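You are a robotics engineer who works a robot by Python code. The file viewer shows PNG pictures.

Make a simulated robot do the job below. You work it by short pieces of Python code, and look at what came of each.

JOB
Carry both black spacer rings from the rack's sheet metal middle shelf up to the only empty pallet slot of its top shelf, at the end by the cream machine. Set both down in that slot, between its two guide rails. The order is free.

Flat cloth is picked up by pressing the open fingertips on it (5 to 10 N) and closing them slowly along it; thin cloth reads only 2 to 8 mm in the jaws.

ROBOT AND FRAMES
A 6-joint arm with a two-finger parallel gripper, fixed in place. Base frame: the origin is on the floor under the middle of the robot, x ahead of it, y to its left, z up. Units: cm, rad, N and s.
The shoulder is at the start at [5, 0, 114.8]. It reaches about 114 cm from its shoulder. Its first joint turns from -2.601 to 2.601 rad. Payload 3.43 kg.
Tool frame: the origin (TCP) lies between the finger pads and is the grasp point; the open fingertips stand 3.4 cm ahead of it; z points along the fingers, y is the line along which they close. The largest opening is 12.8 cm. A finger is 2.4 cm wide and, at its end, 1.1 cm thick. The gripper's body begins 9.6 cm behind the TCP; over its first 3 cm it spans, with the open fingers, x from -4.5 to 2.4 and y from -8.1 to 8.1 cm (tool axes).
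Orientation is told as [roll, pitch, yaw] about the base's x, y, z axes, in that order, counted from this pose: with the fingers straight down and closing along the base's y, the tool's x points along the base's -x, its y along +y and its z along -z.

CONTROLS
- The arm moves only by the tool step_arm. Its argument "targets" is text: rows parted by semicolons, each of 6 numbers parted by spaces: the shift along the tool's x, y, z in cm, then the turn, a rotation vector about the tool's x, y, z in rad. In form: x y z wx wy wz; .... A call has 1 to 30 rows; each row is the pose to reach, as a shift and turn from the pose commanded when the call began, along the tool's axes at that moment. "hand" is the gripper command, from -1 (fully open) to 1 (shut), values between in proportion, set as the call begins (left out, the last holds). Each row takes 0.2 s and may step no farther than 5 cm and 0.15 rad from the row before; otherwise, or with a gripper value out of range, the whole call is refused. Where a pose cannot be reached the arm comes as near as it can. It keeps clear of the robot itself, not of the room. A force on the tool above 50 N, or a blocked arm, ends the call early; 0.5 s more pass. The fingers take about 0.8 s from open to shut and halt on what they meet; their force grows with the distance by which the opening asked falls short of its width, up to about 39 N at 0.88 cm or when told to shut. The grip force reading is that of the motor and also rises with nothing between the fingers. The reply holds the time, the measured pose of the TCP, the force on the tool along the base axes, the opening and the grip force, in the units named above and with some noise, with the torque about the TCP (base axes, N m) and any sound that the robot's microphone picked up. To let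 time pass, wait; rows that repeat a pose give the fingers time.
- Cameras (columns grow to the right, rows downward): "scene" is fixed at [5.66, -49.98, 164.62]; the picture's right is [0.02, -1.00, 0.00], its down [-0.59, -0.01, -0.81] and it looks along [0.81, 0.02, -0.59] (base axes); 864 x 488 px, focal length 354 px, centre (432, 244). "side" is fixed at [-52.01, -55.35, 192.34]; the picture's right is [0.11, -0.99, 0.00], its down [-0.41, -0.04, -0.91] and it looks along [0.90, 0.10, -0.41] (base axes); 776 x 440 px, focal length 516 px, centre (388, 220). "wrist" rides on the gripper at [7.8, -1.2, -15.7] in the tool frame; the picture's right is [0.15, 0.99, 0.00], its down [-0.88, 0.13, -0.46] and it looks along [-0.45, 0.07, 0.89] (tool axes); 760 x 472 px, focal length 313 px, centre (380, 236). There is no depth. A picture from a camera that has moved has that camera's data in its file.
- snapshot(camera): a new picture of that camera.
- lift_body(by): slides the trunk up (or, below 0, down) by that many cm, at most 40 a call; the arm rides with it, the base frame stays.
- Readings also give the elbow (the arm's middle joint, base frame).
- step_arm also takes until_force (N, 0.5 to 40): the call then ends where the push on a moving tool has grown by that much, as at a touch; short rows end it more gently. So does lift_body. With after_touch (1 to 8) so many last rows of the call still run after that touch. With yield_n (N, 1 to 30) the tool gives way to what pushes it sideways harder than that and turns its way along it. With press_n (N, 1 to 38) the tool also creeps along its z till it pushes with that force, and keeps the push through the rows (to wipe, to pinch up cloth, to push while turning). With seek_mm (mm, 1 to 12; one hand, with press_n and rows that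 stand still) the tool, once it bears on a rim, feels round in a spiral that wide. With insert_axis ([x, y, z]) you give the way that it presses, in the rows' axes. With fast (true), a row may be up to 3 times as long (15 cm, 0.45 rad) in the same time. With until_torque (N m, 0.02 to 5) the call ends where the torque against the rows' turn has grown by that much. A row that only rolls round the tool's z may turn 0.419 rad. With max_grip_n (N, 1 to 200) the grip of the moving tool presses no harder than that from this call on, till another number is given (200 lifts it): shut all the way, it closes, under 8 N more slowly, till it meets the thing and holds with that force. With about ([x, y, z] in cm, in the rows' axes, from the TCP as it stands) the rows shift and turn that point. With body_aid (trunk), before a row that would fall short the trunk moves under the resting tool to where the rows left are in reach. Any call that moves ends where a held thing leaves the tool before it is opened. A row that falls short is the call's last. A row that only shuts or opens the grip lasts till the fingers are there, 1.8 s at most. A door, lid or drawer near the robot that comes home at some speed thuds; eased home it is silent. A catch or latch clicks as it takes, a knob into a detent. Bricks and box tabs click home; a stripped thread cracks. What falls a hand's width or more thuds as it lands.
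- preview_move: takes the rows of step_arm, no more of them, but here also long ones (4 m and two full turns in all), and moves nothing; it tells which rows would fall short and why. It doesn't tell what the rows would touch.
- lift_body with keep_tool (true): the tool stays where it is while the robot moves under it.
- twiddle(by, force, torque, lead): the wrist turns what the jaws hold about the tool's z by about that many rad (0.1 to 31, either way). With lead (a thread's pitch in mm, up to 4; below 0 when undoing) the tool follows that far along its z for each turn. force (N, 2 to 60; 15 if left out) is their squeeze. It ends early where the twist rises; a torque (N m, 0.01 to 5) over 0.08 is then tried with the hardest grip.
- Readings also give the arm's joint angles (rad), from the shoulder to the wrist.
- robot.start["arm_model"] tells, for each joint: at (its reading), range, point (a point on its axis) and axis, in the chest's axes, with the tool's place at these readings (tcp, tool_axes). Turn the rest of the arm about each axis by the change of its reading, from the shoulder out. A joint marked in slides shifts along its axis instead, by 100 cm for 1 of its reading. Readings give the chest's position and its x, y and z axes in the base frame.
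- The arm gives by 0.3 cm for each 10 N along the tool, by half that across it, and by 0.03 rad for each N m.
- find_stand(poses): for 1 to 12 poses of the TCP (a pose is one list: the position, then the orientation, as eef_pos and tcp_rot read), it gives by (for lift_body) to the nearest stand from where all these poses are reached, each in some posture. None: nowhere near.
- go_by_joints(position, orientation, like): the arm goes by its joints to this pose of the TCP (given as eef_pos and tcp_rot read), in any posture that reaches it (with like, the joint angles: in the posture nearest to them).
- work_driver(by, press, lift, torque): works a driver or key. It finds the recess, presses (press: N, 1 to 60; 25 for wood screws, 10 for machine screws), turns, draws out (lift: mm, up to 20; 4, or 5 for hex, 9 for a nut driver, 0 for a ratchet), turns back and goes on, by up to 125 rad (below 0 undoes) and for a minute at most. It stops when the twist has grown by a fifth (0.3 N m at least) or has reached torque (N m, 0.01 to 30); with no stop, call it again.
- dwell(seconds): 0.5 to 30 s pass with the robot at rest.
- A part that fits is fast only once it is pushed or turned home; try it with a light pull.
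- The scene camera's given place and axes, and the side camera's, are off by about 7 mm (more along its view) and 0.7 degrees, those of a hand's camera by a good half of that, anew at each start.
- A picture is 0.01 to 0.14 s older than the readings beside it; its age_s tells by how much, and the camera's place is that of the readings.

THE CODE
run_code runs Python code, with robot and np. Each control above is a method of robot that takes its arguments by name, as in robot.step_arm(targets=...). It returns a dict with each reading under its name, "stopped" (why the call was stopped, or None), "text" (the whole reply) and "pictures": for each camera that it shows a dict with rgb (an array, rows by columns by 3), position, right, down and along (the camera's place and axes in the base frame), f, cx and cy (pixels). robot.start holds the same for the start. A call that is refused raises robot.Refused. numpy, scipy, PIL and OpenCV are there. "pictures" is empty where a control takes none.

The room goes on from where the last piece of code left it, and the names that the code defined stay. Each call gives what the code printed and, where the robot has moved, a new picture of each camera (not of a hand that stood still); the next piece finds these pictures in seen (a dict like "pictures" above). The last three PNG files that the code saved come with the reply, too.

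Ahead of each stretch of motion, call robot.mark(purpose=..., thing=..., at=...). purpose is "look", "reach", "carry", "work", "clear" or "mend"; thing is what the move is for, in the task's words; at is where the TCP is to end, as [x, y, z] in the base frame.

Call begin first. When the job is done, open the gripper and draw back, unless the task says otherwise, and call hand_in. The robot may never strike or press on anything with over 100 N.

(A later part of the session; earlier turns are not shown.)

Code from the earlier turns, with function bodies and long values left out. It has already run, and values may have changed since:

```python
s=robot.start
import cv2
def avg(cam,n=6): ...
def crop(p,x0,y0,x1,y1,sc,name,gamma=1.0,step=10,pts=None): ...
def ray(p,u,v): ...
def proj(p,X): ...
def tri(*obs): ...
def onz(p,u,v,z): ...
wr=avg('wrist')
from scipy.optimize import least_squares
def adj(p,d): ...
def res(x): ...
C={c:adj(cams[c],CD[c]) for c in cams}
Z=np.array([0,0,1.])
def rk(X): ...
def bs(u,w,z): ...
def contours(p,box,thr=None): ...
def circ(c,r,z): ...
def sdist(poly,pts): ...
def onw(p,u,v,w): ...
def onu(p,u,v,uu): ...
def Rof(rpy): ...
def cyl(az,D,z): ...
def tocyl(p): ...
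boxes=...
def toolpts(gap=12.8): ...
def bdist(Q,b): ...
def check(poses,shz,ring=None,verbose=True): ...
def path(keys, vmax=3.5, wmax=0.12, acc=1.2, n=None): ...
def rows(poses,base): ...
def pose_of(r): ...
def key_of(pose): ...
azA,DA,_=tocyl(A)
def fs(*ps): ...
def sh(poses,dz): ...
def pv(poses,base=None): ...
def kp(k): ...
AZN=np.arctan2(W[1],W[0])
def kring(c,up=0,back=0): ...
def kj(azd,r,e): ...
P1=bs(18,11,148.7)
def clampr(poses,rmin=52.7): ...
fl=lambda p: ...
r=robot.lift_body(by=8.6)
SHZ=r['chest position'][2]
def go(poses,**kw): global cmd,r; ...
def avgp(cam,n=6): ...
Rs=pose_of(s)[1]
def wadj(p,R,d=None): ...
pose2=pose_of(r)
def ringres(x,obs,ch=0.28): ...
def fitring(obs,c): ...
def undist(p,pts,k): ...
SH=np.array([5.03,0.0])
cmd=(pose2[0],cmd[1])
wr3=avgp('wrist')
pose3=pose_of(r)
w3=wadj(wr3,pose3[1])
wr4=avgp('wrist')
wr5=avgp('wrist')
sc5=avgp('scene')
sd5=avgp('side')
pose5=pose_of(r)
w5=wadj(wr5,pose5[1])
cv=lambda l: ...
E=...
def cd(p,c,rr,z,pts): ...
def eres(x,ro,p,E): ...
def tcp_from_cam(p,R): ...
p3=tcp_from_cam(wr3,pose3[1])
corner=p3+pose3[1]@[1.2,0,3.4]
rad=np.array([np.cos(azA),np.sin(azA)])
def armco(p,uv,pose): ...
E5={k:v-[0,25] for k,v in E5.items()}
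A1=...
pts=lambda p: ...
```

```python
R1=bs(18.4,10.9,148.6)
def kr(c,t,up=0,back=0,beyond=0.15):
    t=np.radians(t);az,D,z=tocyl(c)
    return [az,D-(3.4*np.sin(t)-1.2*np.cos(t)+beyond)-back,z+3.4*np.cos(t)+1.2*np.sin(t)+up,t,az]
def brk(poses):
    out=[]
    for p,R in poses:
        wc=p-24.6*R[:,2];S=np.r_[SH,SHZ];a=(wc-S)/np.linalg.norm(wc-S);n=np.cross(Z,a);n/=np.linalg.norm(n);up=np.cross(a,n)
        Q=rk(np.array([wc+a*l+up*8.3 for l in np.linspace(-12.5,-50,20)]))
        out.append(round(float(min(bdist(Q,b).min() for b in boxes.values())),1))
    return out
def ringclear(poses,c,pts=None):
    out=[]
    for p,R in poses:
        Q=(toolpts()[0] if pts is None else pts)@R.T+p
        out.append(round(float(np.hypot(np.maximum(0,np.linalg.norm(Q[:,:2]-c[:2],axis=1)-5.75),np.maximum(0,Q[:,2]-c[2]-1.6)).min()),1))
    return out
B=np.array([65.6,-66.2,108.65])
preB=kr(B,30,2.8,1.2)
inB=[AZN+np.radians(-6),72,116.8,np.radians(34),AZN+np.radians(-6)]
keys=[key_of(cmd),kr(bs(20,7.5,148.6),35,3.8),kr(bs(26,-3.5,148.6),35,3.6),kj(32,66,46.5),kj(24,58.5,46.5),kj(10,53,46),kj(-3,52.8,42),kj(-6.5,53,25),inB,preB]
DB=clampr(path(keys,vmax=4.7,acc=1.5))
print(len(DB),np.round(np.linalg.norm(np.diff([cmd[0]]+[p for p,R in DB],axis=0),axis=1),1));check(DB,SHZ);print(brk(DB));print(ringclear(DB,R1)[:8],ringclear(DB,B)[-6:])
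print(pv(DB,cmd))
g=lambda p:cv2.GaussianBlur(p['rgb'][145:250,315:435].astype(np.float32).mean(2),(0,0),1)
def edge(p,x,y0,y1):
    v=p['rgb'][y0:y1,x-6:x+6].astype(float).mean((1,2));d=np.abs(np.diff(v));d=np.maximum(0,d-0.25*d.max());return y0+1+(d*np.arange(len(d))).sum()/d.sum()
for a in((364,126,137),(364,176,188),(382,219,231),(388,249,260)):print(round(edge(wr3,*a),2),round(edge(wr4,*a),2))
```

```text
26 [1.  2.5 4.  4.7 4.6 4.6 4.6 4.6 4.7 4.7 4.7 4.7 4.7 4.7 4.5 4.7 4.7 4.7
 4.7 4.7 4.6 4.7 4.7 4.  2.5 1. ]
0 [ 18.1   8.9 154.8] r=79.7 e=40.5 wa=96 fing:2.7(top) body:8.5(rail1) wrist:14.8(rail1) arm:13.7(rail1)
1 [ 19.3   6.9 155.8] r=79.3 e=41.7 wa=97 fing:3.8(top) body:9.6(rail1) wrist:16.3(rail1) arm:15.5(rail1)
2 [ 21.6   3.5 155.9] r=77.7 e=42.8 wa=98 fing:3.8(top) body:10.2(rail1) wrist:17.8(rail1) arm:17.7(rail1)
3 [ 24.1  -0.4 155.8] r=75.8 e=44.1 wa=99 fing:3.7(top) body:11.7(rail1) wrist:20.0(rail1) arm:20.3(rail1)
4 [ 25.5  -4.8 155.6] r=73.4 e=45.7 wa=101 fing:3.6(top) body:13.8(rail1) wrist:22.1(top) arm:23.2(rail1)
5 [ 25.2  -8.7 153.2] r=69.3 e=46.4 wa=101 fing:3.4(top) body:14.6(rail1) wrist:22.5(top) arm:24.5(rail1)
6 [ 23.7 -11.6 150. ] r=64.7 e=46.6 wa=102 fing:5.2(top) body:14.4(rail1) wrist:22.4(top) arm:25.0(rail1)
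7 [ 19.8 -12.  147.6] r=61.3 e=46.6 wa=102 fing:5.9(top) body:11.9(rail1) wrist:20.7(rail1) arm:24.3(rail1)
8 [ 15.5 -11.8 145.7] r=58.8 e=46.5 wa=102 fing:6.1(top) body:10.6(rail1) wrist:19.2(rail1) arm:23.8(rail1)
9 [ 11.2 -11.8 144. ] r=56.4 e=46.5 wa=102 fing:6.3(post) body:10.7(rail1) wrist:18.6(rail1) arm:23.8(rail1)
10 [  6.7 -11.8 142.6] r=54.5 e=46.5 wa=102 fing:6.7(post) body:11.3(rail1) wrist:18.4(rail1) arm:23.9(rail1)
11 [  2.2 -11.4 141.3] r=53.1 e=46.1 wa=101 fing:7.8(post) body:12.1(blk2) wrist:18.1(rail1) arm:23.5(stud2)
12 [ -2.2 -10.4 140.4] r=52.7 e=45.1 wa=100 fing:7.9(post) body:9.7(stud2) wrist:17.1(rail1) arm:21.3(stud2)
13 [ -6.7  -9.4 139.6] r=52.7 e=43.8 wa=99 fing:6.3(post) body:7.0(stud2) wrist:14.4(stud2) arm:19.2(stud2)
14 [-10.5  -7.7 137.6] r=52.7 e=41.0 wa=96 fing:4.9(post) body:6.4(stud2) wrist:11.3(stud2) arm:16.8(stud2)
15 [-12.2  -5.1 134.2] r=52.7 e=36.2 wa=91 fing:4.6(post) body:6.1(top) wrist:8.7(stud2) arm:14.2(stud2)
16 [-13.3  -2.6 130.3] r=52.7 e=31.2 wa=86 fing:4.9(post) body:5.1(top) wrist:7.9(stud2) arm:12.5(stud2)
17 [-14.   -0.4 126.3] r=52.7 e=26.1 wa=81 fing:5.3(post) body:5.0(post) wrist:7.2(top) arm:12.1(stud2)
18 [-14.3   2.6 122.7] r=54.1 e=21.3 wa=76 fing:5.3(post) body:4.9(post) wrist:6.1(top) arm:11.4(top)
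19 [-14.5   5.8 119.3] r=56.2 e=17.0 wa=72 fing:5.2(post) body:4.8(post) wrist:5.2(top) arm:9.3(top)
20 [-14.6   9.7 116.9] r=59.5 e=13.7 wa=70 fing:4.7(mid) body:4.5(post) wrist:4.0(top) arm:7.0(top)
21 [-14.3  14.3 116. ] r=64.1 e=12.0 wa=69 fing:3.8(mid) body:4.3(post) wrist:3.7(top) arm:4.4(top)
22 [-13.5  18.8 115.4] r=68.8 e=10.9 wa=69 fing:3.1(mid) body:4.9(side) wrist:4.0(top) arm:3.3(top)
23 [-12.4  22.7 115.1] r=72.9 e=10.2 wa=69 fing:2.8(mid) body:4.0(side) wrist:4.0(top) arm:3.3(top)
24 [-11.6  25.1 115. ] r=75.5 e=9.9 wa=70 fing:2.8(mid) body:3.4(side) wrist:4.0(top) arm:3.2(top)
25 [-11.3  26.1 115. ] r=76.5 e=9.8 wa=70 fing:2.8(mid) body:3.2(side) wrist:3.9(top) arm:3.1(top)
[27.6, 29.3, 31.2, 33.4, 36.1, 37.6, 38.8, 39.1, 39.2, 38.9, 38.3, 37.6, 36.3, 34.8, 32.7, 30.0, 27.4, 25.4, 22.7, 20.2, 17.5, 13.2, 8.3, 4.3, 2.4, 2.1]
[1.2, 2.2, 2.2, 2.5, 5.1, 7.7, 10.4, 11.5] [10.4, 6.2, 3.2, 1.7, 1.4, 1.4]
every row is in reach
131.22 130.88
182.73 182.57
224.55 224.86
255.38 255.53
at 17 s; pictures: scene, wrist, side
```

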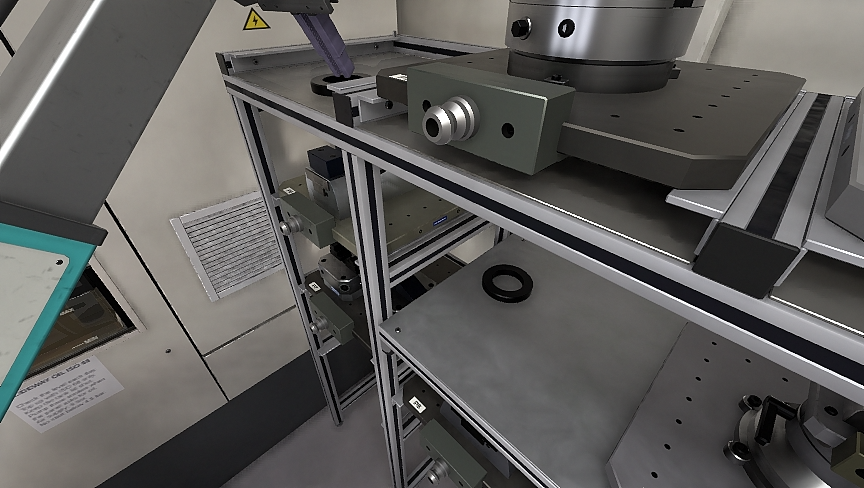

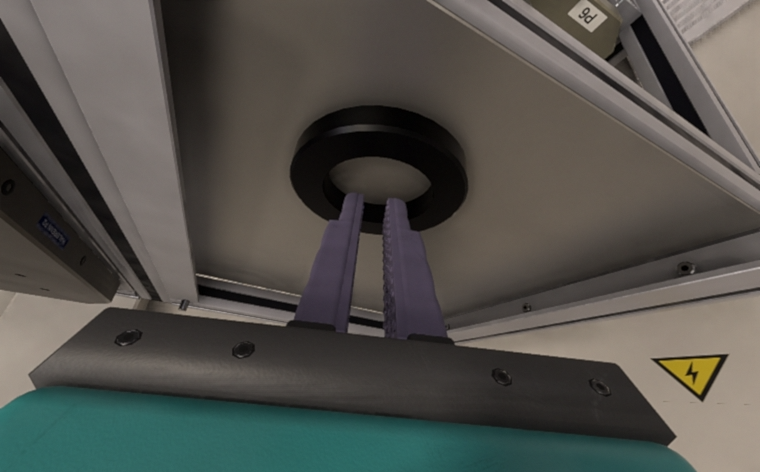

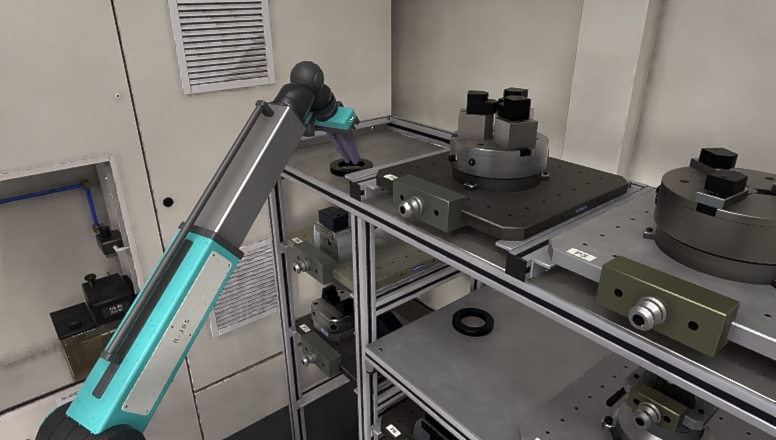

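```python
TB=31
keys[-1]=preB=kr(B,TB,2.6,1.0)
DB=clampr(path(keys,vmax=4.2,acc=1.2));print(len(DB),brk(DB)[-4:])
t=pv(DB,cmd);print(t)
if t.startswith('every') and len(DB)<=30:
    robot.mark(purpose='reach',thing='far black spacer ring',at=fl(kp(kr(B,TB))[0]))
    go(DB,hand=-1)
    wr6=avgp('wrist');pose6=pose_of(r);w6=wadj(wr6,pose6[1])
    crop(wr6,250,80,510,240,6,'a.png',0.5,10,np.vstack([proj(w6,circ(B,5.68,B[2])),proj(w6,circ(B,3.6,B[2]+1.58)),proj(w6,circ(B,5.42,B[2]+1.58))])[::3])
```

```text
29 [6.9, 4.0, 2.7, 2.4]
every row is in reach
time_s: 23.2
eef_pos: [64.52, -64.78, 114.7]
tcp_rot: [0.005, -0.543, -0.838]
force: [-0.4, -0.1, -0.1]
moment: [0.01, 0.01, 0.02]
finger_gap: 12.78
gripper_force: 0.0
joint angles: [0.827, 1.737, 0.0, 0.243, 0.0, -1.194, 0.007]
elbow: [48.93, -47.9, 134.22]
joints allow a turn about the tool's z of: [2.967, -2.967]
trunk travel left (down, up): [-70.8, 0.2]
chest position: [0.03, 0.0, 123.21]
chest axes: [[1.0, 0.0, 0.0001], [0.0, 1.0, 0.0], [-0.0001, 0.0, 1.0]]
stopped: None | err [ 0.18  0.04 -0.08] [ 0.001 -0.004 -0.006] rack [-11.1  26.4 114.7]
at 23 s; pictures: scene, wrist, side, a.png
```

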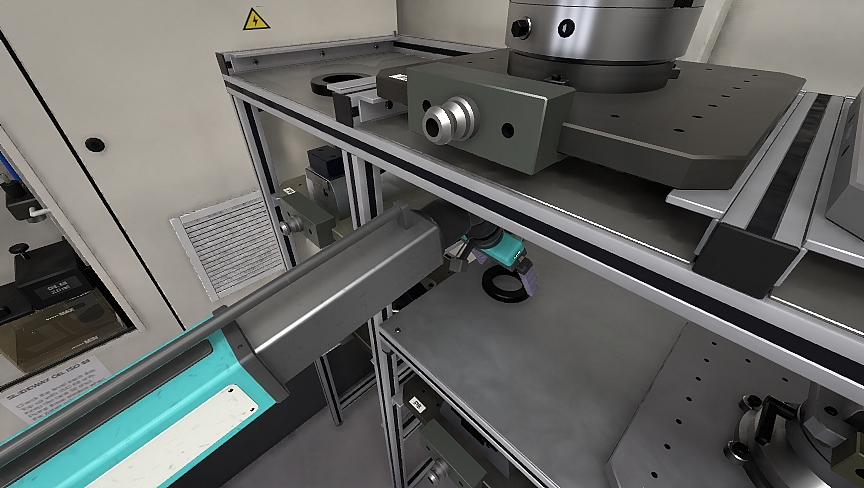

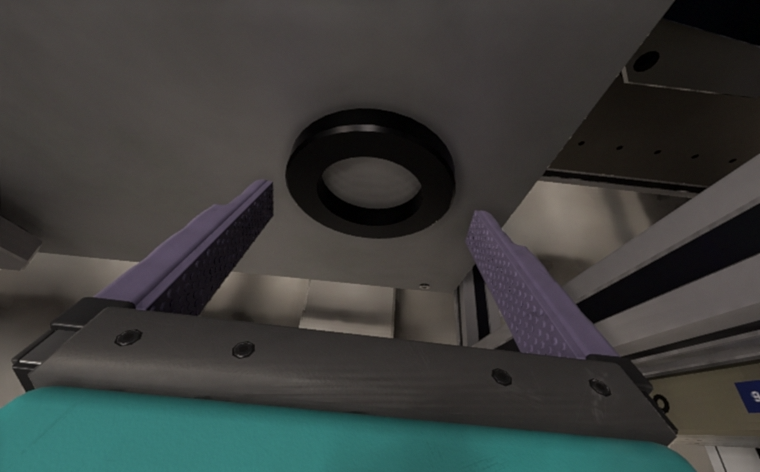

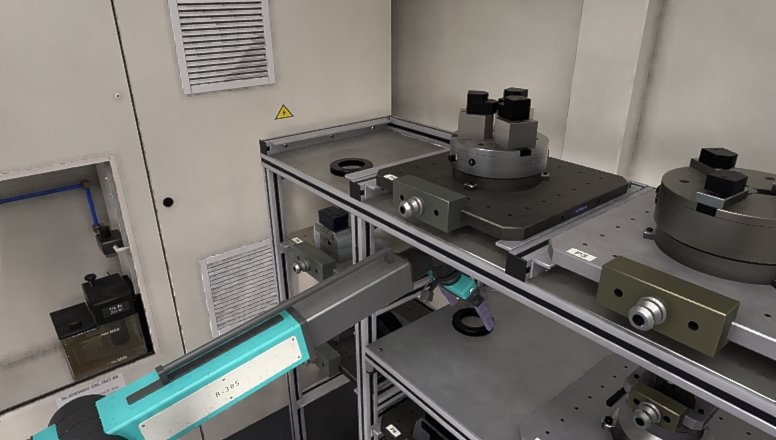

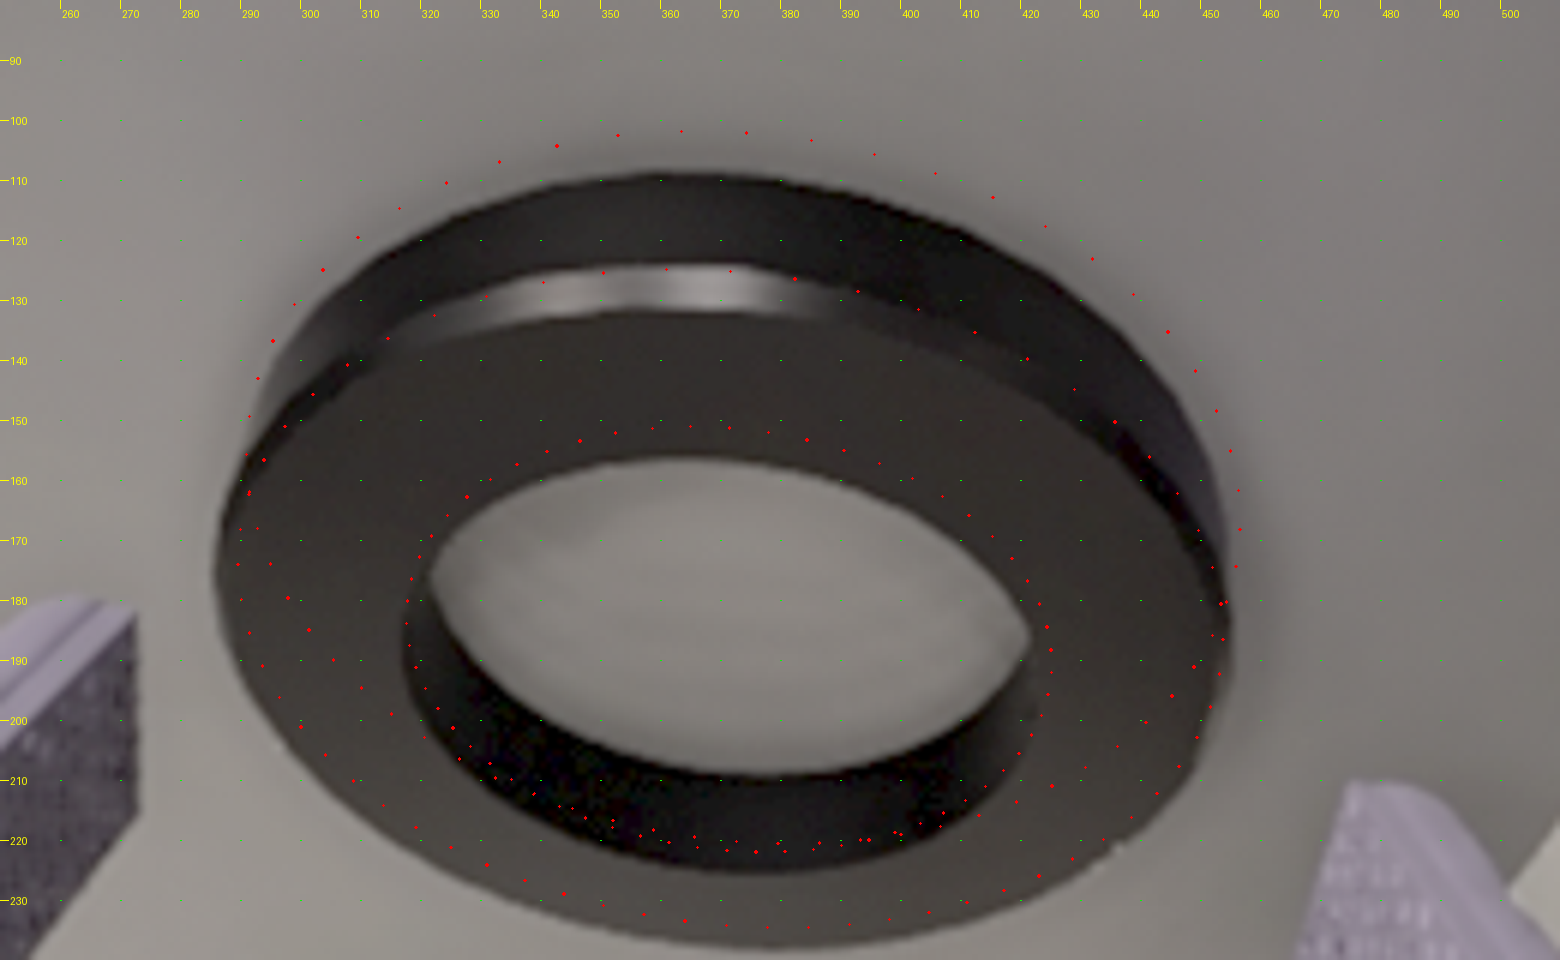

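```python
cv6=lambda l:np.array(l,float)/6+[250,80]
E6={'top_in':cv6([(685,457),(570,473),(480,515),(420,578),(402,645),(430,725),(520,805),(640,858),(760,874),(890,853),(990,795),(1040,700),(1030,635),(960,540),(830,478)]),
'bot_in':cv6([(440,610),(490,680),(570,735),(670,767),(760,776),(870,762),(960,720),(1020,660)]),
'top_out':cv6([(670,311),(530,322),(420,350),(820,323),(780,949),(600,927),(450,870),(950,925)]),
'ch':cv6([(680,264),(540,277),(440,308),(800,278)]),
'bot_out':cv6([(685,173),(560,186),(430,232),(330,300),(820,187),(960,228),(1100,320)])}
p6=tcp_from_cam(wr6,pose6[1]);print(p6,cmd[0]);azB=tocyl(B)[0];rad=np.array([np.cos(azB),np.sin(azB),0]);lat=np.cross(Z,rad)
c6=p6+pose6[1]@[1.2,0,3.4]
for ro in(5.6,5.65,5.71,5.8):
    f=least_squares(eres,[*B,1.6,3.55,0.3,0.3],args=(ro,w6,E6),diff_step=1e-4)
    d=f.x[:3]-c6
    print(ro,np.round(f.x,2),round(np.std(f.fun),2),'from corner rad/lat/z',np.round([d@rad,d@lat,d[2]],2))
print(proj(w6,np.array([[1.2,-6.39,3.4],[-1.2,-6.39,3.4],[1.2,6.39,3.4],[-1.2,6.39,3.4]])@pose6[1].T+p6))
```

```text
[ 64.63071523 -64.78476144 114.76659547] [ 64.335972   -64.81848021 114.78241451]
5.6 [ 65.7  -66.38 108.91   1.53   3.58   0.22   0.26] 0.35 from corner rad/lat/z [ 1.17 -0.3  -2.33]
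5.65 [ 65.8  -66.48 108.78   1.55   3.61   0.22   0.27] 0.35 from corner rad/lat/z [ 1.31 -0.29 -2.46]
5.71 [ 65.93 -66.61 108.62   1.56   3.65   0.23   0.27] 0.35 from corner rad/lat/z [ 1.49 -0.29 -2.62]
5.8 [ 66.11 -66.8  108.38   1.59   3.71   0.23   0.27] 0.35 from corner rad/lat/z [ 1.76 -0.28 -2.86]
[[273.02966057 179.79885426]
 [273.15517188 215.09369728]
 [473.3038236  209.06108763]
 [463.16444093 241.39484796]]
at 23 s; pictures: none, as the robot has not moved
```

```python
p0,Rb=cmd
steps=[(0.6,-0.2,-0.4),(1.1,-0.3,-0.9),(1.25,-0.3,-1.4),(1.25,-0.3,-1.85),(1.25,-0.3,-2.15)]+[(1.25,-0.3,-z) for z in np.arange(2.35,3.25,0.125)]
go([(p0+a*rad+b*lat+c*Z,Rb) for a,b,c in steps],until_force=2.5)
wr7=avgp('wrist');pose7=pose_of(r);w7=wadj(wr7,pose7[1]);p7=tcp_from_cam(wr7,pose7[1]);d=p7-p6;print(d@rad,d@lat,d[2],p7+pose7[1]@[1.2,0,3.4])
crop(wr7,250,115,510,275,6,'a.png',0.5,10)
```

```text
time_s: 25.9
eef_pos: [65.11, -65.93, 112.36]
tcp_rot: [0.003, -0.546, -0.833]
force: [-0.8, 0.5, 0.5]
moment: [-0.04, 0.06, 0.03]
finger_gap: 12.78
gripper_force: 0.1
joint angles: [0.833, 1.702, 0.0, 0.251, 0.003, -1.157, 0.0]
elbow: [49.73, -49.44, 132.08]
joints allow a turn about the tool's z of: [2.967, -2.967]
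trunk travel left (down, up): [-70.8, 0.2]
chest position: [0.02, 0.0, 123.2]
chest axes: [[1.0, 0.0, 0.0001], [0.0, 1.0, 0.0], [-0.0001, 0.0, 1.0]]
stopped in row 10: the force on the tool changed by as much as was asked; the commanded pose now lies on the row's line, as far along as the tool got
stopped: stopped in row 10: the force on the tool changed by as much as was asked; the commanded pose now lies on the row's line, as far along as the tool got | err [0.15 0.01 0.8 ] [-0.002 -0.005 -0.002] rack [-11.5  27.6 112.4]
1.1624204961875917 -0.4165293687577936 -2.5475953413397434 [ 65.61339332 -66.46424509 108.69021694]
at 26 s; pictures: scene, wrist, side, a.png
```

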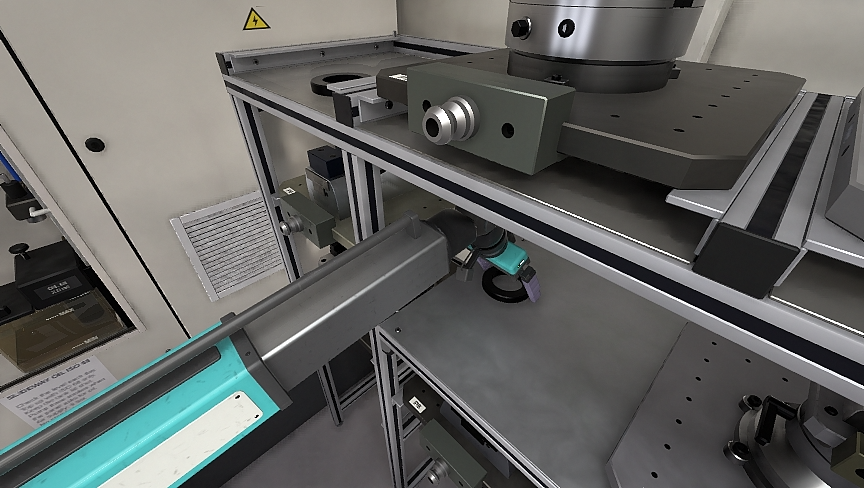

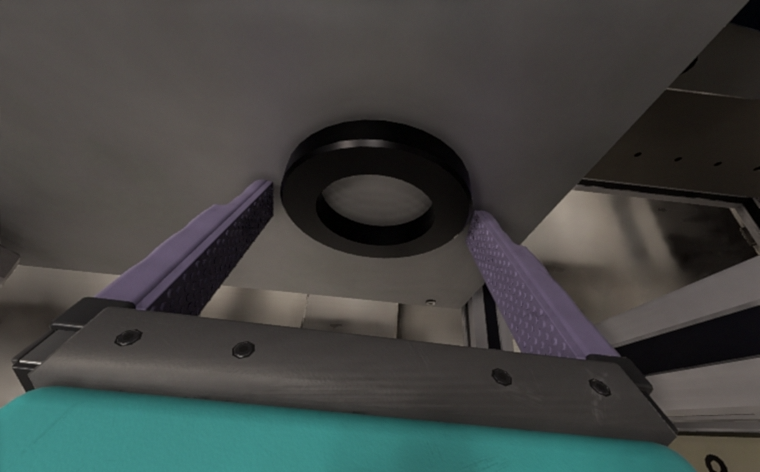

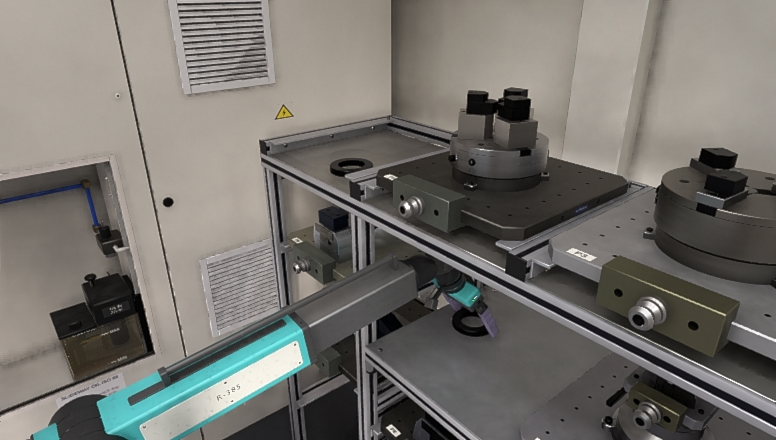

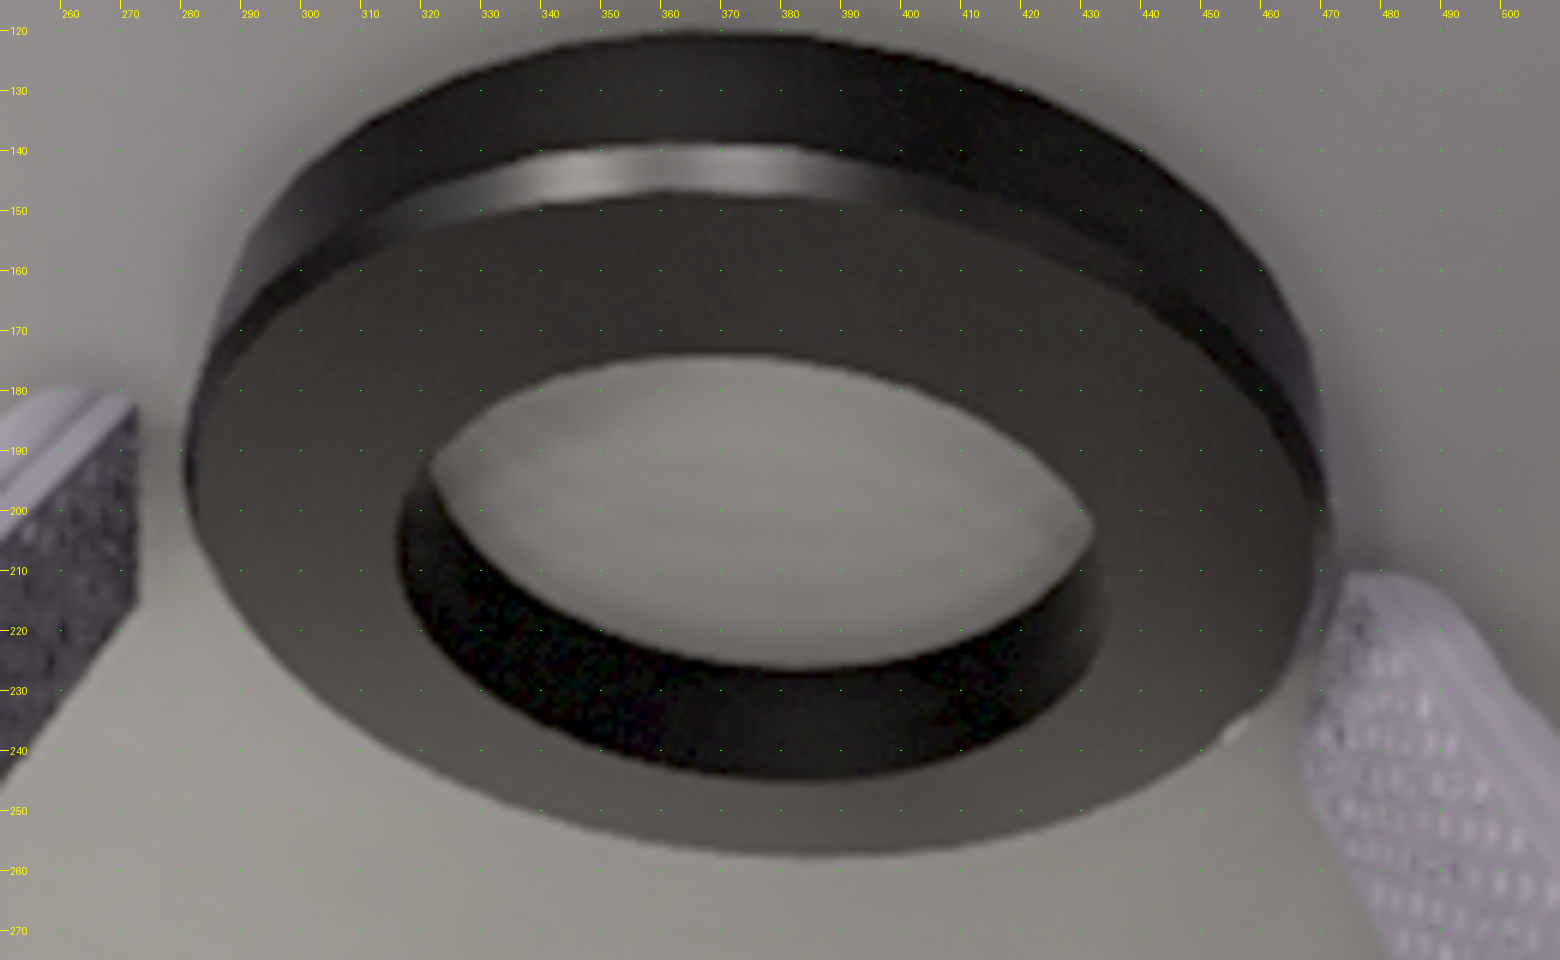

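```python
E7={'top_in':cv([(720,354),(590,367),(490,408),(420,475),(395,545),(430,630),(520,705),(650,760),(810,782),(940,763),(1050,703),(1108,600),(1092,520),(1000,432),(870,373)]),
'bot_in':cv([(440,495),(490,565),(580,623),(690,660),(800,670),(920,655),(1010,618),(1075,560)]),
'top_out':cv([(690,191),(550,204),(440,228),(850,202),(810,857),(620,835),(450,785),(1000,840)]),
'ch':cv([(700,142),(550,155),(440,188),(840,153)]),
'bot_out':cv([(720,31),(590,42),(450,82),(330,152),(860,43),(1000,82),(1150,162)])}
c7=p7+pose7[1]@[1.2,0,3.4]
for ro in(5.6,5.65,5.71,5.8):
    f=least_squares(eres,[*B,1.6,3.55,0.3,0.3],args=(ro,w7,E7),diff_step=1e-4)
    d=f.x[:3]-c7
    print(ro,np.round(f.x,2),round(np.std(f.fun),2),'from corner rad/lat/z',np.round([d@rad,d@lat,d[2]],2))
```

```text
5.6 [ 65.62 -66.35 108.75   1.54   3.55   0.21   0.26] 0.42 from corner rad/lat/z [-0.08  0.08  0.06]
5.65 [ 65.71 -66.45 108.64   1.56   3.59   0.21   0.26] 0.42 from corner rad/lat/z [ 0.06  0.08 -0.05]
5.71 [ 65.83 -66.56 108.51   1.57   3.62   0.21   0.27] 0.42 from corner rad/lat/z [ 0.22  0.09 -0.18]
5.8 [ 66.01 -66.74 108.31   1.6    3.68   0.21   0.27] 0.42 from corner rad/lat/z [ 0.47  0.11 -0.38]
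at 26 s; pictures: none, as the robot has not moved
```

```python
cmd=(0.5*(p7+pose7[0]),Rb)
go([cmd],hand=1)
wr8=avgp('wrist',3)
B=np.array([65.72,-66.46,108.65])
pg=cmd[0];RING=(np.vstack([circ(B,5.7,B[2])[::8],circ(B,5.7,B[2]+1.6)[::8]])-pg)@Rb
P2=bs(32.3,14,148.6)
kg=key_of(cmd)
az1=AZN+np.radians(-6.3)
OUT=clampr(path([kg,[kg[0],kg[1]-0.8,kg[2]+2.0,kg[3],kg[4]],[AZN+np.radians(-5),79,115.6,np.radians(32),AZN+np.radians(-5)],[az1,68.5,117.3,np.radians(33.5),az1]],vmax=3,acc=0.8))
check(OUT,SHZ,RING);print(brk(OUT))
t=pv(OUT,cmd);print(t)
if 11<r['finger_gap']<11.8 and t.startswith('every'):
    robot.mark(purpose='carry',thing='far black spacer ring',at=fl(kp(kr(P2,TB))[0]))
    go(OUT)
    wr9=avgp('wrist',4)
    crop(wr8,250,110,510,270,5,'a.png',0.5,10);crop(wr9,250,110,510,270,5,'b.png',0.5,10)
    for a in((368,114,127),(368,168,180),(383,220,232),(386,251,264)):print(round(edge(wr8,*a),2),round(edge(wr9,*a),2))
```

```text
time_s: 27.1
eef_pos: [65.1, -65.92, 112.36]
tcp_rot: [0.003, -0.546, -0.833]
force: [0.5, 0.2, -0.5]
mean force: [0.44, 0.11, 0.39]
moment: [0.03, 0.05, 0.06]
finger_gap: 11.58
gripper_force: 38.9
joint angles: [0.833, 1.703, 0.0, 0.251, 0.003, -1.157, 0.0]
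elbow: [49.73, -49.44, 132.08]
joints allow a turn about the tool's z of: [2.967, -2.967]
trunk travel left (down, up): [-70.8, 0.2]
chest position: [0.03, 0.0, 123.21]
chest axes: [[1.0, 0.0, 0.0001], [0.0, 1.0, 0.0], [-0.0001, 0.0, 1.0]]
stopped: None | err [-0.01  0.01  0.07] [-0.002 -0.005 -0.002] rack [-11.5  27.6 112.4]
0 [-11.5  27.4 112.8] r=77.1 e=8.0 wa=67 fing:0.6(mid) body:2.7(side) wrist:6.3(top) arm:3.6(post) ring:0.5(mid)
1 [-11.5  27.  114.1] r=76.9 e=9.0 wa=68 fing:1.9(mid) body:2.8(side) wrist:5.0(top) arm:3.7(post) ring:1.8(mid)
2 [-11.8  25.  114.8] r=75.0 e=9.7 wa=69 fing:2.6(mid) body:3.4(side) wrist:4.3(top) arm:3.5(top) ring:2.5(mid)
3 [-12.7  22.2 115.1] r=72.3 e=10.3 wa=69 fing:2.9(mid) body:4.2(side) wrist:4.1(top) arm:3.3(top) ring:2.8(mid)
4 [-13.5  19.4 115.4] r=69.4 e=10.9 wa=69 fing:3.1(mid) body:5.0(side) wrist:3.9(top) arm:3.2(top) ring:3.0(mid)
5 [-14.1  16.4 115.7] r=66.5 e=11.6 wa=69 fing:3.5(mid) body:4.9(post) wrist:3.6(top) arm:3.4(top) ring:3.3(mid)
6 [-14.4  13.5 116.2] r=63.6 e=12.4 wa=70 fing:3.9(mid) body:4.4(post) wrist:3.3(top) arm:4.3(top) ring:3.7(mid)
7 [-14.5  10.6 116.6] r=60.8 e=13.4 wa=71 fing:4.4(mid) body:4.5(post) wrist:3.4(top) arm:6.0(top) ring:4.1(mid)
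8 [-14.6   8.5 117. ] r=58.7 e=14.2 wa=71 fing:4.8(mid) body:4.7(post) wrist:4.2(top) arm:7.6(top) ring:4.5(mid)
9 [-14.6   7.1 117.2] r=57.4 e=14.7 wa=71 fing:5.0(mid) body:4.7(post) wrist:5.0(top) arm:8.6(top) ring:4.7(mid)
10 [-14.6   6.6 117.3] r=56.8 e=14.9 wa=71 fing:5.1(mid) body:4.8(post) wrist:5.3(top) arm:9.1(top) ring:4.8(mid)
[4.0, 3.0, 2.8, 4.9, 7.7, 10.7, 13.7, 16.5, 18.1, 19.2, 19.7]
every row is in reach
time_s: 29.7
eef_pos: [47.84, -53.37, 117.29]
tcp_rot: [0.0, -0.588, -0.891]
force: [0.2, 0.1, -8.0]
moment: [0.02, 0.04, 0.0]
finger_gap: 11.58
gripper_force: 38.9
joint angles: [0.894, 1.829, 0.0, 0.047, 0.0, -1.241, -0.002]
elbow: [33.15, -35.33, 135.19]
joints allow a turn about the tool's z of: [2.967, -2.967]
trunk travel left (down, up): [-70.8, 0.2]
chest position: [0.07, -0.03, 123.2]
chest axes: [[1.0, 0.0, -0.0003], [0.0, 1.0, 0.0003], [0.0003, -0.0003, 1.0]]
stopped: None | err [-0.21 -0.06 -0.01] [-0.003 -0.002  0.001] rack [-14.8   6.5 117.3]
119.88 120.06
174.58 174.49
225.73 225.98
257.87 257.74
at 30 s; pictures: scene, wrist, side, a.png, b.png
```

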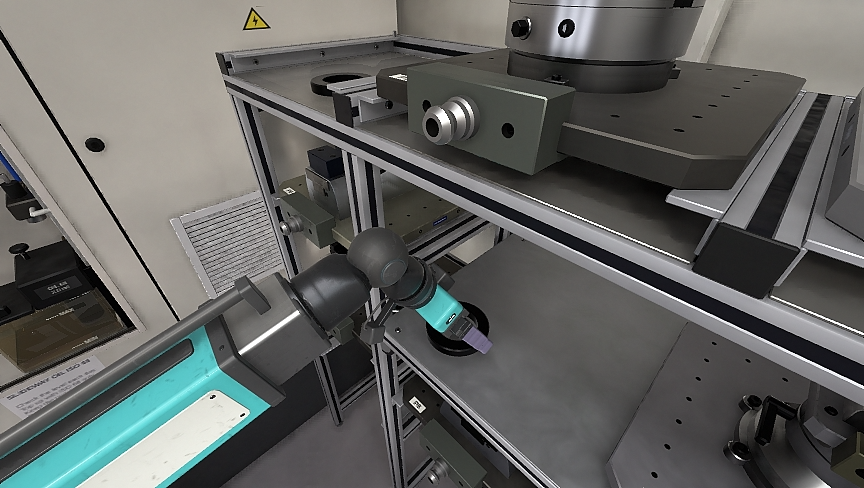

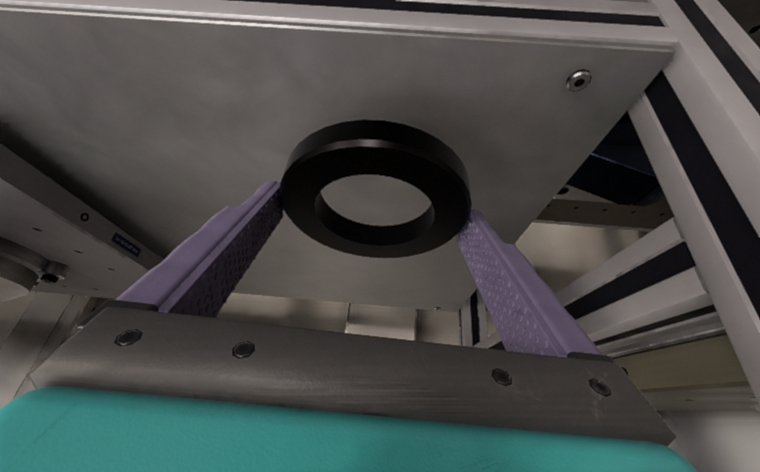

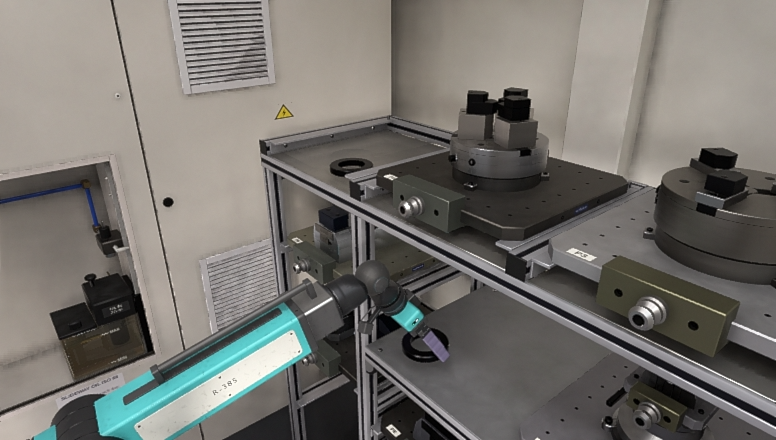

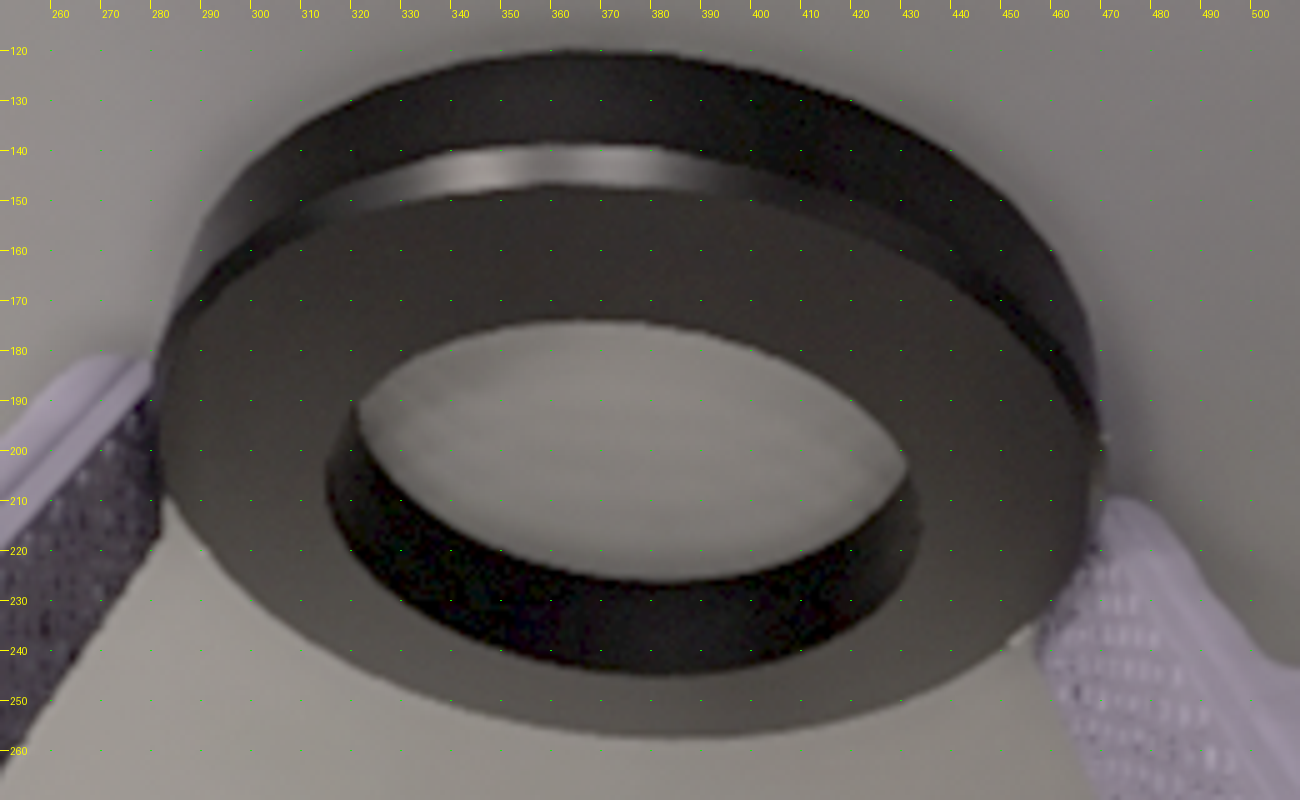

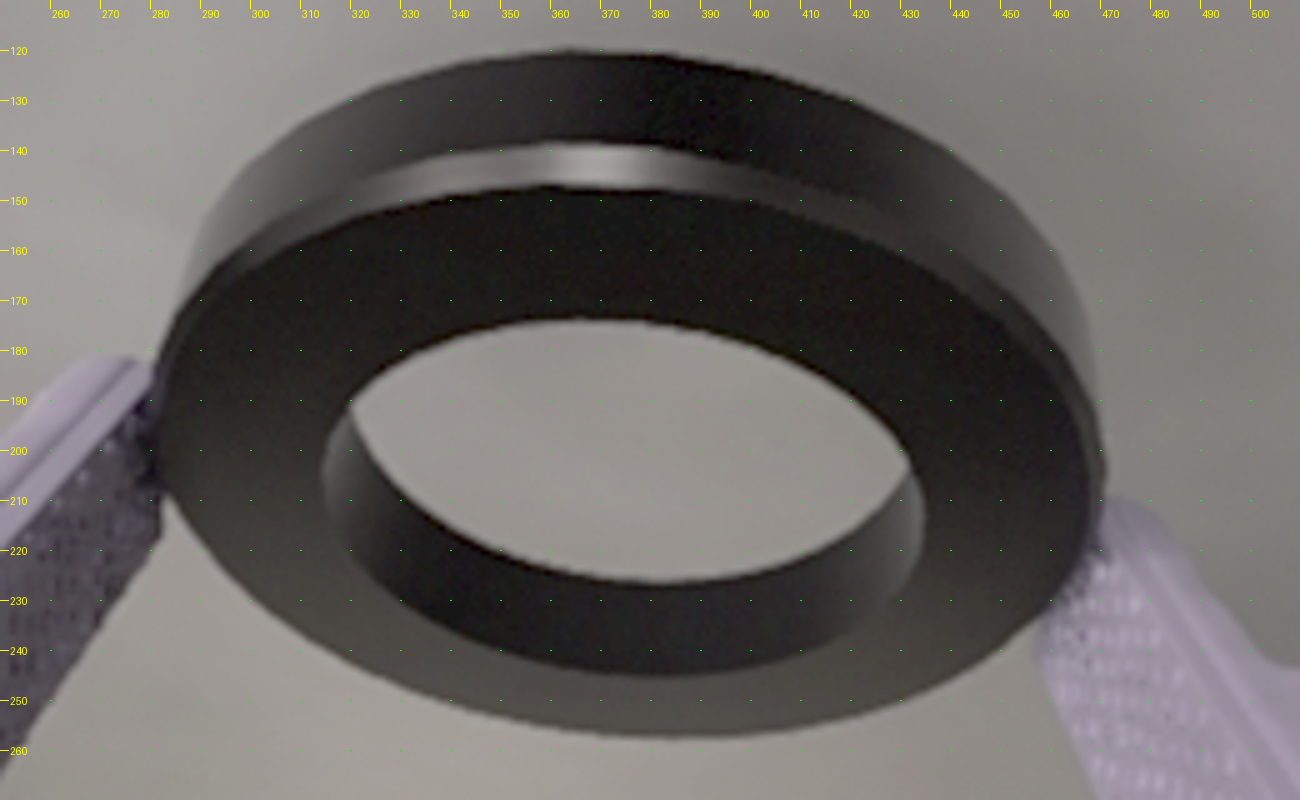

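```python
keys=[key_of(cmd),kj(-6.6,53,25),kj(-5.5,52.8,37),kj(-2,52.8,44.3),kj(10,53,46.3),kj(26,59,46.5),kj(34.5,67.7,46.5),kr(bs(30.5,-3,148.6),34.5,4.4),kr(bs(32,9,148.6),31.5,3),kr(P2,TB,1.3)]
CB=clampr(path(keys,vmax=3.5,acc=0.9));print(len(CB));check(CB,SHZ,RING)
c1=ringclear(CB,R1);c2=ringclear(CB,R1,RING);print(c1[-9:],c2[-9:],ringclear([kp(kr(P2,TB))],R1),ringclear([kp(kr(P2,TB))],R1,RING))
print('finger u max',[round(float(rk(toolpts()[0][:112]@R.T+p)[:,0].max()),1) for p,R in CB[-8:]])
t=pv(CB,cmd);print(t)
rc=min(min(bdist(rk(RING@R.T+p),b).min() for b in boxes.values()) for p,R in CB[:-3]);print(rc)
if t.startswith('every') and len(CB)<=30 and min(c1)>1.5 and min(c2)>1.5 and rc>2.3:
    go(CB)
    wr10=avgp('wrist',3)
    for a in((368,114,127),(368,168,180),(383,220,232),(386,251,264)):print(round(edge(wr8,*a),2),round(edge(wr10,*a),2))
```

```text
31
0 [-14.6   6.2 117.8] r=56.5 e=15.4 wa=72 fing:5.4(post) body:4.8(post) wrist:5.4(top) arm:9.2(top) ring:5.2(mid)
1 [-14.6   5.2 118.9] r=55.8 e=16.8 wa=73 fing:5.3(post) body:4.9(post) wrist:5.7(top) arm:9.7(top) ring:6.3(mid)
2 [-14.6   3.7 120.8] r=54.7 e=19.1 wa=75 fing:5.4(post) body:5.0(post) wrist:6.5(top) arm:10.6(top) ring:8.2(mid)
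3 [-14.4   1.7 123.4] r=53.6 e=22.4 wa=77 fing:5.5(post) body:5.1(post) wrist:6.4(top) arm:11.8(stud2) ring:8.2(post)
4 [-14.1  -0.3 126.2] r=52.9 e=26.0 wa=81 fing:5.5(post) body:5.1(post) wrist:7.1(top) arm:11.9(stud2) ring:8.0(post)
5 [-13.7  -2.  129.2] r=52.7 e=29.8 wa=85 fing:5.3(post) body:5.1(top) wrist:8.0(stud2) arm:12.2(stud2) ring:7.6(post)
6 [-13.2  -3.8 132.2] r=52.7 e=33.5 wa=89 fing:5.0(post) body:5.0(top) wrist:7.9(stud2) arm:13.1(stud2) ring:7.3(post)
7 [-12.4  -5.6 135. ] r=52.8 e=37.2 wa=92 fing:5.0(post) body:6.3(stud2) wrist:8.8(stud2) arm:14.5(stud2) ring:7.0(post)
8 [-11.2  -7.6 137.5] r=52.8 e=40.8 wa=96 fing:5.2(post) body:6.5(stud2) wrist:10.9(stud2) arm:16.5(stud2) ring:6.8(post)
9 [ -9.3  -9.5 139.7] r=52.8 e=44.0 wa=99 fing:6.2(post) body:6.7(stud2) wrist:13.3(stud2) arm:18.5(stud2) ring:6.3(post)
10 [ -6.  -10.2 140.5] r=52.8 e=45.2 wa=100 fing:7.2(post) body:7.6(stud2) wrist:15.4(stud2) arm:20.0(stud2) ring:4.9(post)
11 [ -2.6 -10.8 140.8] r=52.8 e=45.7 wa=101 fing:8.2(post) body:9.6(stud2) wrist:17.5(rail1) arm:21.5(stud2) ring:4.0(post)
12 [  0.7 -11.4 141.2] r=52.9 e=46.2 wa=101 fing:8.6(post) body:11.5(blk2) wrist:18.0(rail1) arm:23.0(stud2) ring:4.5(post)
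13 [  4.1 -11.9 141.9] r=53.5 e=46.5 wa=102 fing:7.4(post) body:11.9(rail1) wrist:18.5(rail1) arm:24.1(rail1) ring:5.0(post)
14 [  7.5 -12.1 142.7] r=54.5 e=46.6 wa=102 fing:6.9(post) body:11.4(rail1) wrist:18.7(rail1) arm:24.1(rail1) ring:5.8(post)
15 [ 10.8 -12.2 143.6] r=55.9 e=46.6 wa=102 fing:6.7(post) body:11.1(rail1) wrist:18.8(rail1) arm:24.1(rail1) ring:6.1(top)
16 [ 14.1 -12.2 144.7] r=57.4 e=46.5 wa=102 fing:6.8(top) body:10.8(rail1) wrist:19.2(rail1) arm:24.0(rail1) ring:5.8(top)
17 [ 17.3 -12.3 146. ] r=59.2 e=46.5 wa=102 fing:6.4(top) body:11.0(rail1) wrist:20.0(rail1) arm:24.2(rail1) ring:5.8(top)
18 [ 20.4 -12.6 147.5] r=61.2 e=46.6 wa=102 fing:6.3(top) body:12.4(rail1) wrist:21.2(rail1) arm:24.7(rail1) ring:6.0(top)
19 [ 23.4 -12.7 149.2] r=63.4 e=46.7 wa=102 fing:6.2(top) body:14.5(rail1) wrist:22.7(top) arm:25.4(rail1) ring:6.2(top)
20 [ 26.3 -12.3 151.1] r=66.1 e=46.6 wa=102 fing:5.6(top) body:15.8(top) wrist:23.4(top) arm:26.1(rail1) ring:5.8(top)
21 [ 28.  -10.3 153.3] r=69.5 e=46.3 wa=101 fing:4.4(top) body:16.1(top) wrist:23.4(top) arm:26.0(rail1) ring:4.0(top)
22 [ 28.9  -7.6 155.2] r=72.9 e=45.8 wa=101 fing:4.1(top) body:15.9(top) wrist:23.2(top) arm:25.2(rail1) ring:3.5(top)
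23 [ 29.8  -4.5 156.4] r=76.0 e=44.8 wa=100 fing:4.4(top) body:15.6(top) wrist:22.5(top) arm:24.0(rail1) ring:4.3(top)
24 [ 30.5  -1.1 156.4] r=78.5 e=43.0 wa=99 fing:4.3(top) body:14.6(top) wrist:21.0(top) arm:22.1(rail1) ring:4.0(top)
25 [ 31.    2.3 156. ] r=81.1 e=41.3 wa=98 fing:2.8(rail2) body:14.1(top) wrist:19.7(top) arm:20.1(rail1) ring:3.7(top)
26 [ 31.4   5.7 155.6] r=83.5 e=39.6 wa=98 fing:2.3(rail2) body:12.5(rail2) wrist:18.7(top) arm:18.0(top) ring:3.2(top)
27 [ 31.6   9.  155. ] r=85.7 e=38.0 wa=97 fing:2.0(rail2) body:10.9(rail2) wrist:18.0(top) arm:16.0(top) ring:2.7(top)
28 [ 31.8  11.2 154.2] r=87.0 e=36.7 wa=96 fing:1.8(rail2) body:10.1(rail2) wrist:17.3(top) arm:14.4(top) ring:2.0(top)
29 [ 31.9  12.7 153.7] r=87.8 e=35.9 wa=95 fing:1.5(top) body:9.6(rail2) wrist:16.8(top) arm:13.4(top) ring:1.4(top)
30 [ 31.9  13.2 153.4] r=88.1 e=35.6 wa=95 fing:1.3(top) body:9.3(rail2) wrist:16.6(top) arm:12.9(top) ring:1.2(top)
[8.1, 6.7, 4.7, 3.1, 2.2, 2.1, 2.6, 3.1, 3.2] [9.6, 7.9, 6.2, 4.5, 3.2, 2.6, 2.5, 2.8, 2.9] [2.4] [2.9]
finger u max [37.7, 38.4, 38.9, 39.3, 39.5, 39.7, 39.8, 39.8]
Traceback (most recent call last):
  File "code30", line 6, in <module>
    t=pv(CB,cmd);print(t)
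  File "code10", line 4, in pv
    return robot.preview_move(targets=rows(poses,base or pose_of(s)))['text']
           ~~~~~~~~~~~~~~~~~~^^^^^^^^^^^^^^^^^^^^^^^^^^^^^^^^^^^^^^^^
Refused: the rows must be a list of 1 to 30 entries
at 30 s; pictures: none, as the robot has not moved
```

```python
P2=bs(32.0,14.3,148.6)
keys[-2:]=[kr(bs(31.7,9,148.6),31.5,3),kr(P2,TB,1.3)]
CB=clampr(path(keys,vmax=3.7,acc=0.9));print(len(CB))
c1=ringclear(CB,R1);c2=ringclear(CB,R1,RING)
rc=min(min(bdist(rk(RING@R.T+p),b).min() for b in boxes.values()) for p,R in CB[:-3]);print(min(c1),min(c2),rc)
t=pv(CB,cmd);print(t)
if t.startswith('every') and min(c1)>1.5 and min(c2)>1.5 and rc>2.3:
    go(CB)
    wr10=avgp('wrist',3)
    for a in((368,114,127),(368,168,180),(383,220,232),(386,251,264)):print(round(edge(wr8,*a),2),round(edge(wr10,*a),2))
```

```text
30
1.9 2.2 2.6260896586637728
every row is in reach
time_s: 36.9
eef_pos: [85.45, -25.44, 153.36]
tcp_rot: [0.001, -0.538, -0.303]
force: [-0.9, -1.0, -8.2]
moment: [0.01, 0.03, 0.02]
finger_gap: 11.58
gripper_force: 38.7
joint angles: [0.307, 2.192, 0.0, 0.361, 0.005, -1.651, -0.003]
elbow: [65.25, -19.1, 168.56]
joints allow a turn about the tool's z of: [2.967, -2.967]
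trunk travel left (down, up): [-70.8, 0.2]
chest position: [0.08, -0.04, 123.3]
chest axes: [[1.0, 0.0, -0.0005], [0.0, 1.0, 0.0001], [0.0005, -0.0001, 1.0]]
stopped: None | err [-0.07 -0.02 -0.07] [0.002 0.003 0.003] rack [ 31.5  13.5 153.4]
119.88 119.8
174.58 174.61
225.73 225.75
257.87 257.82
at 37 s; pictures: scene, wrist, side
```

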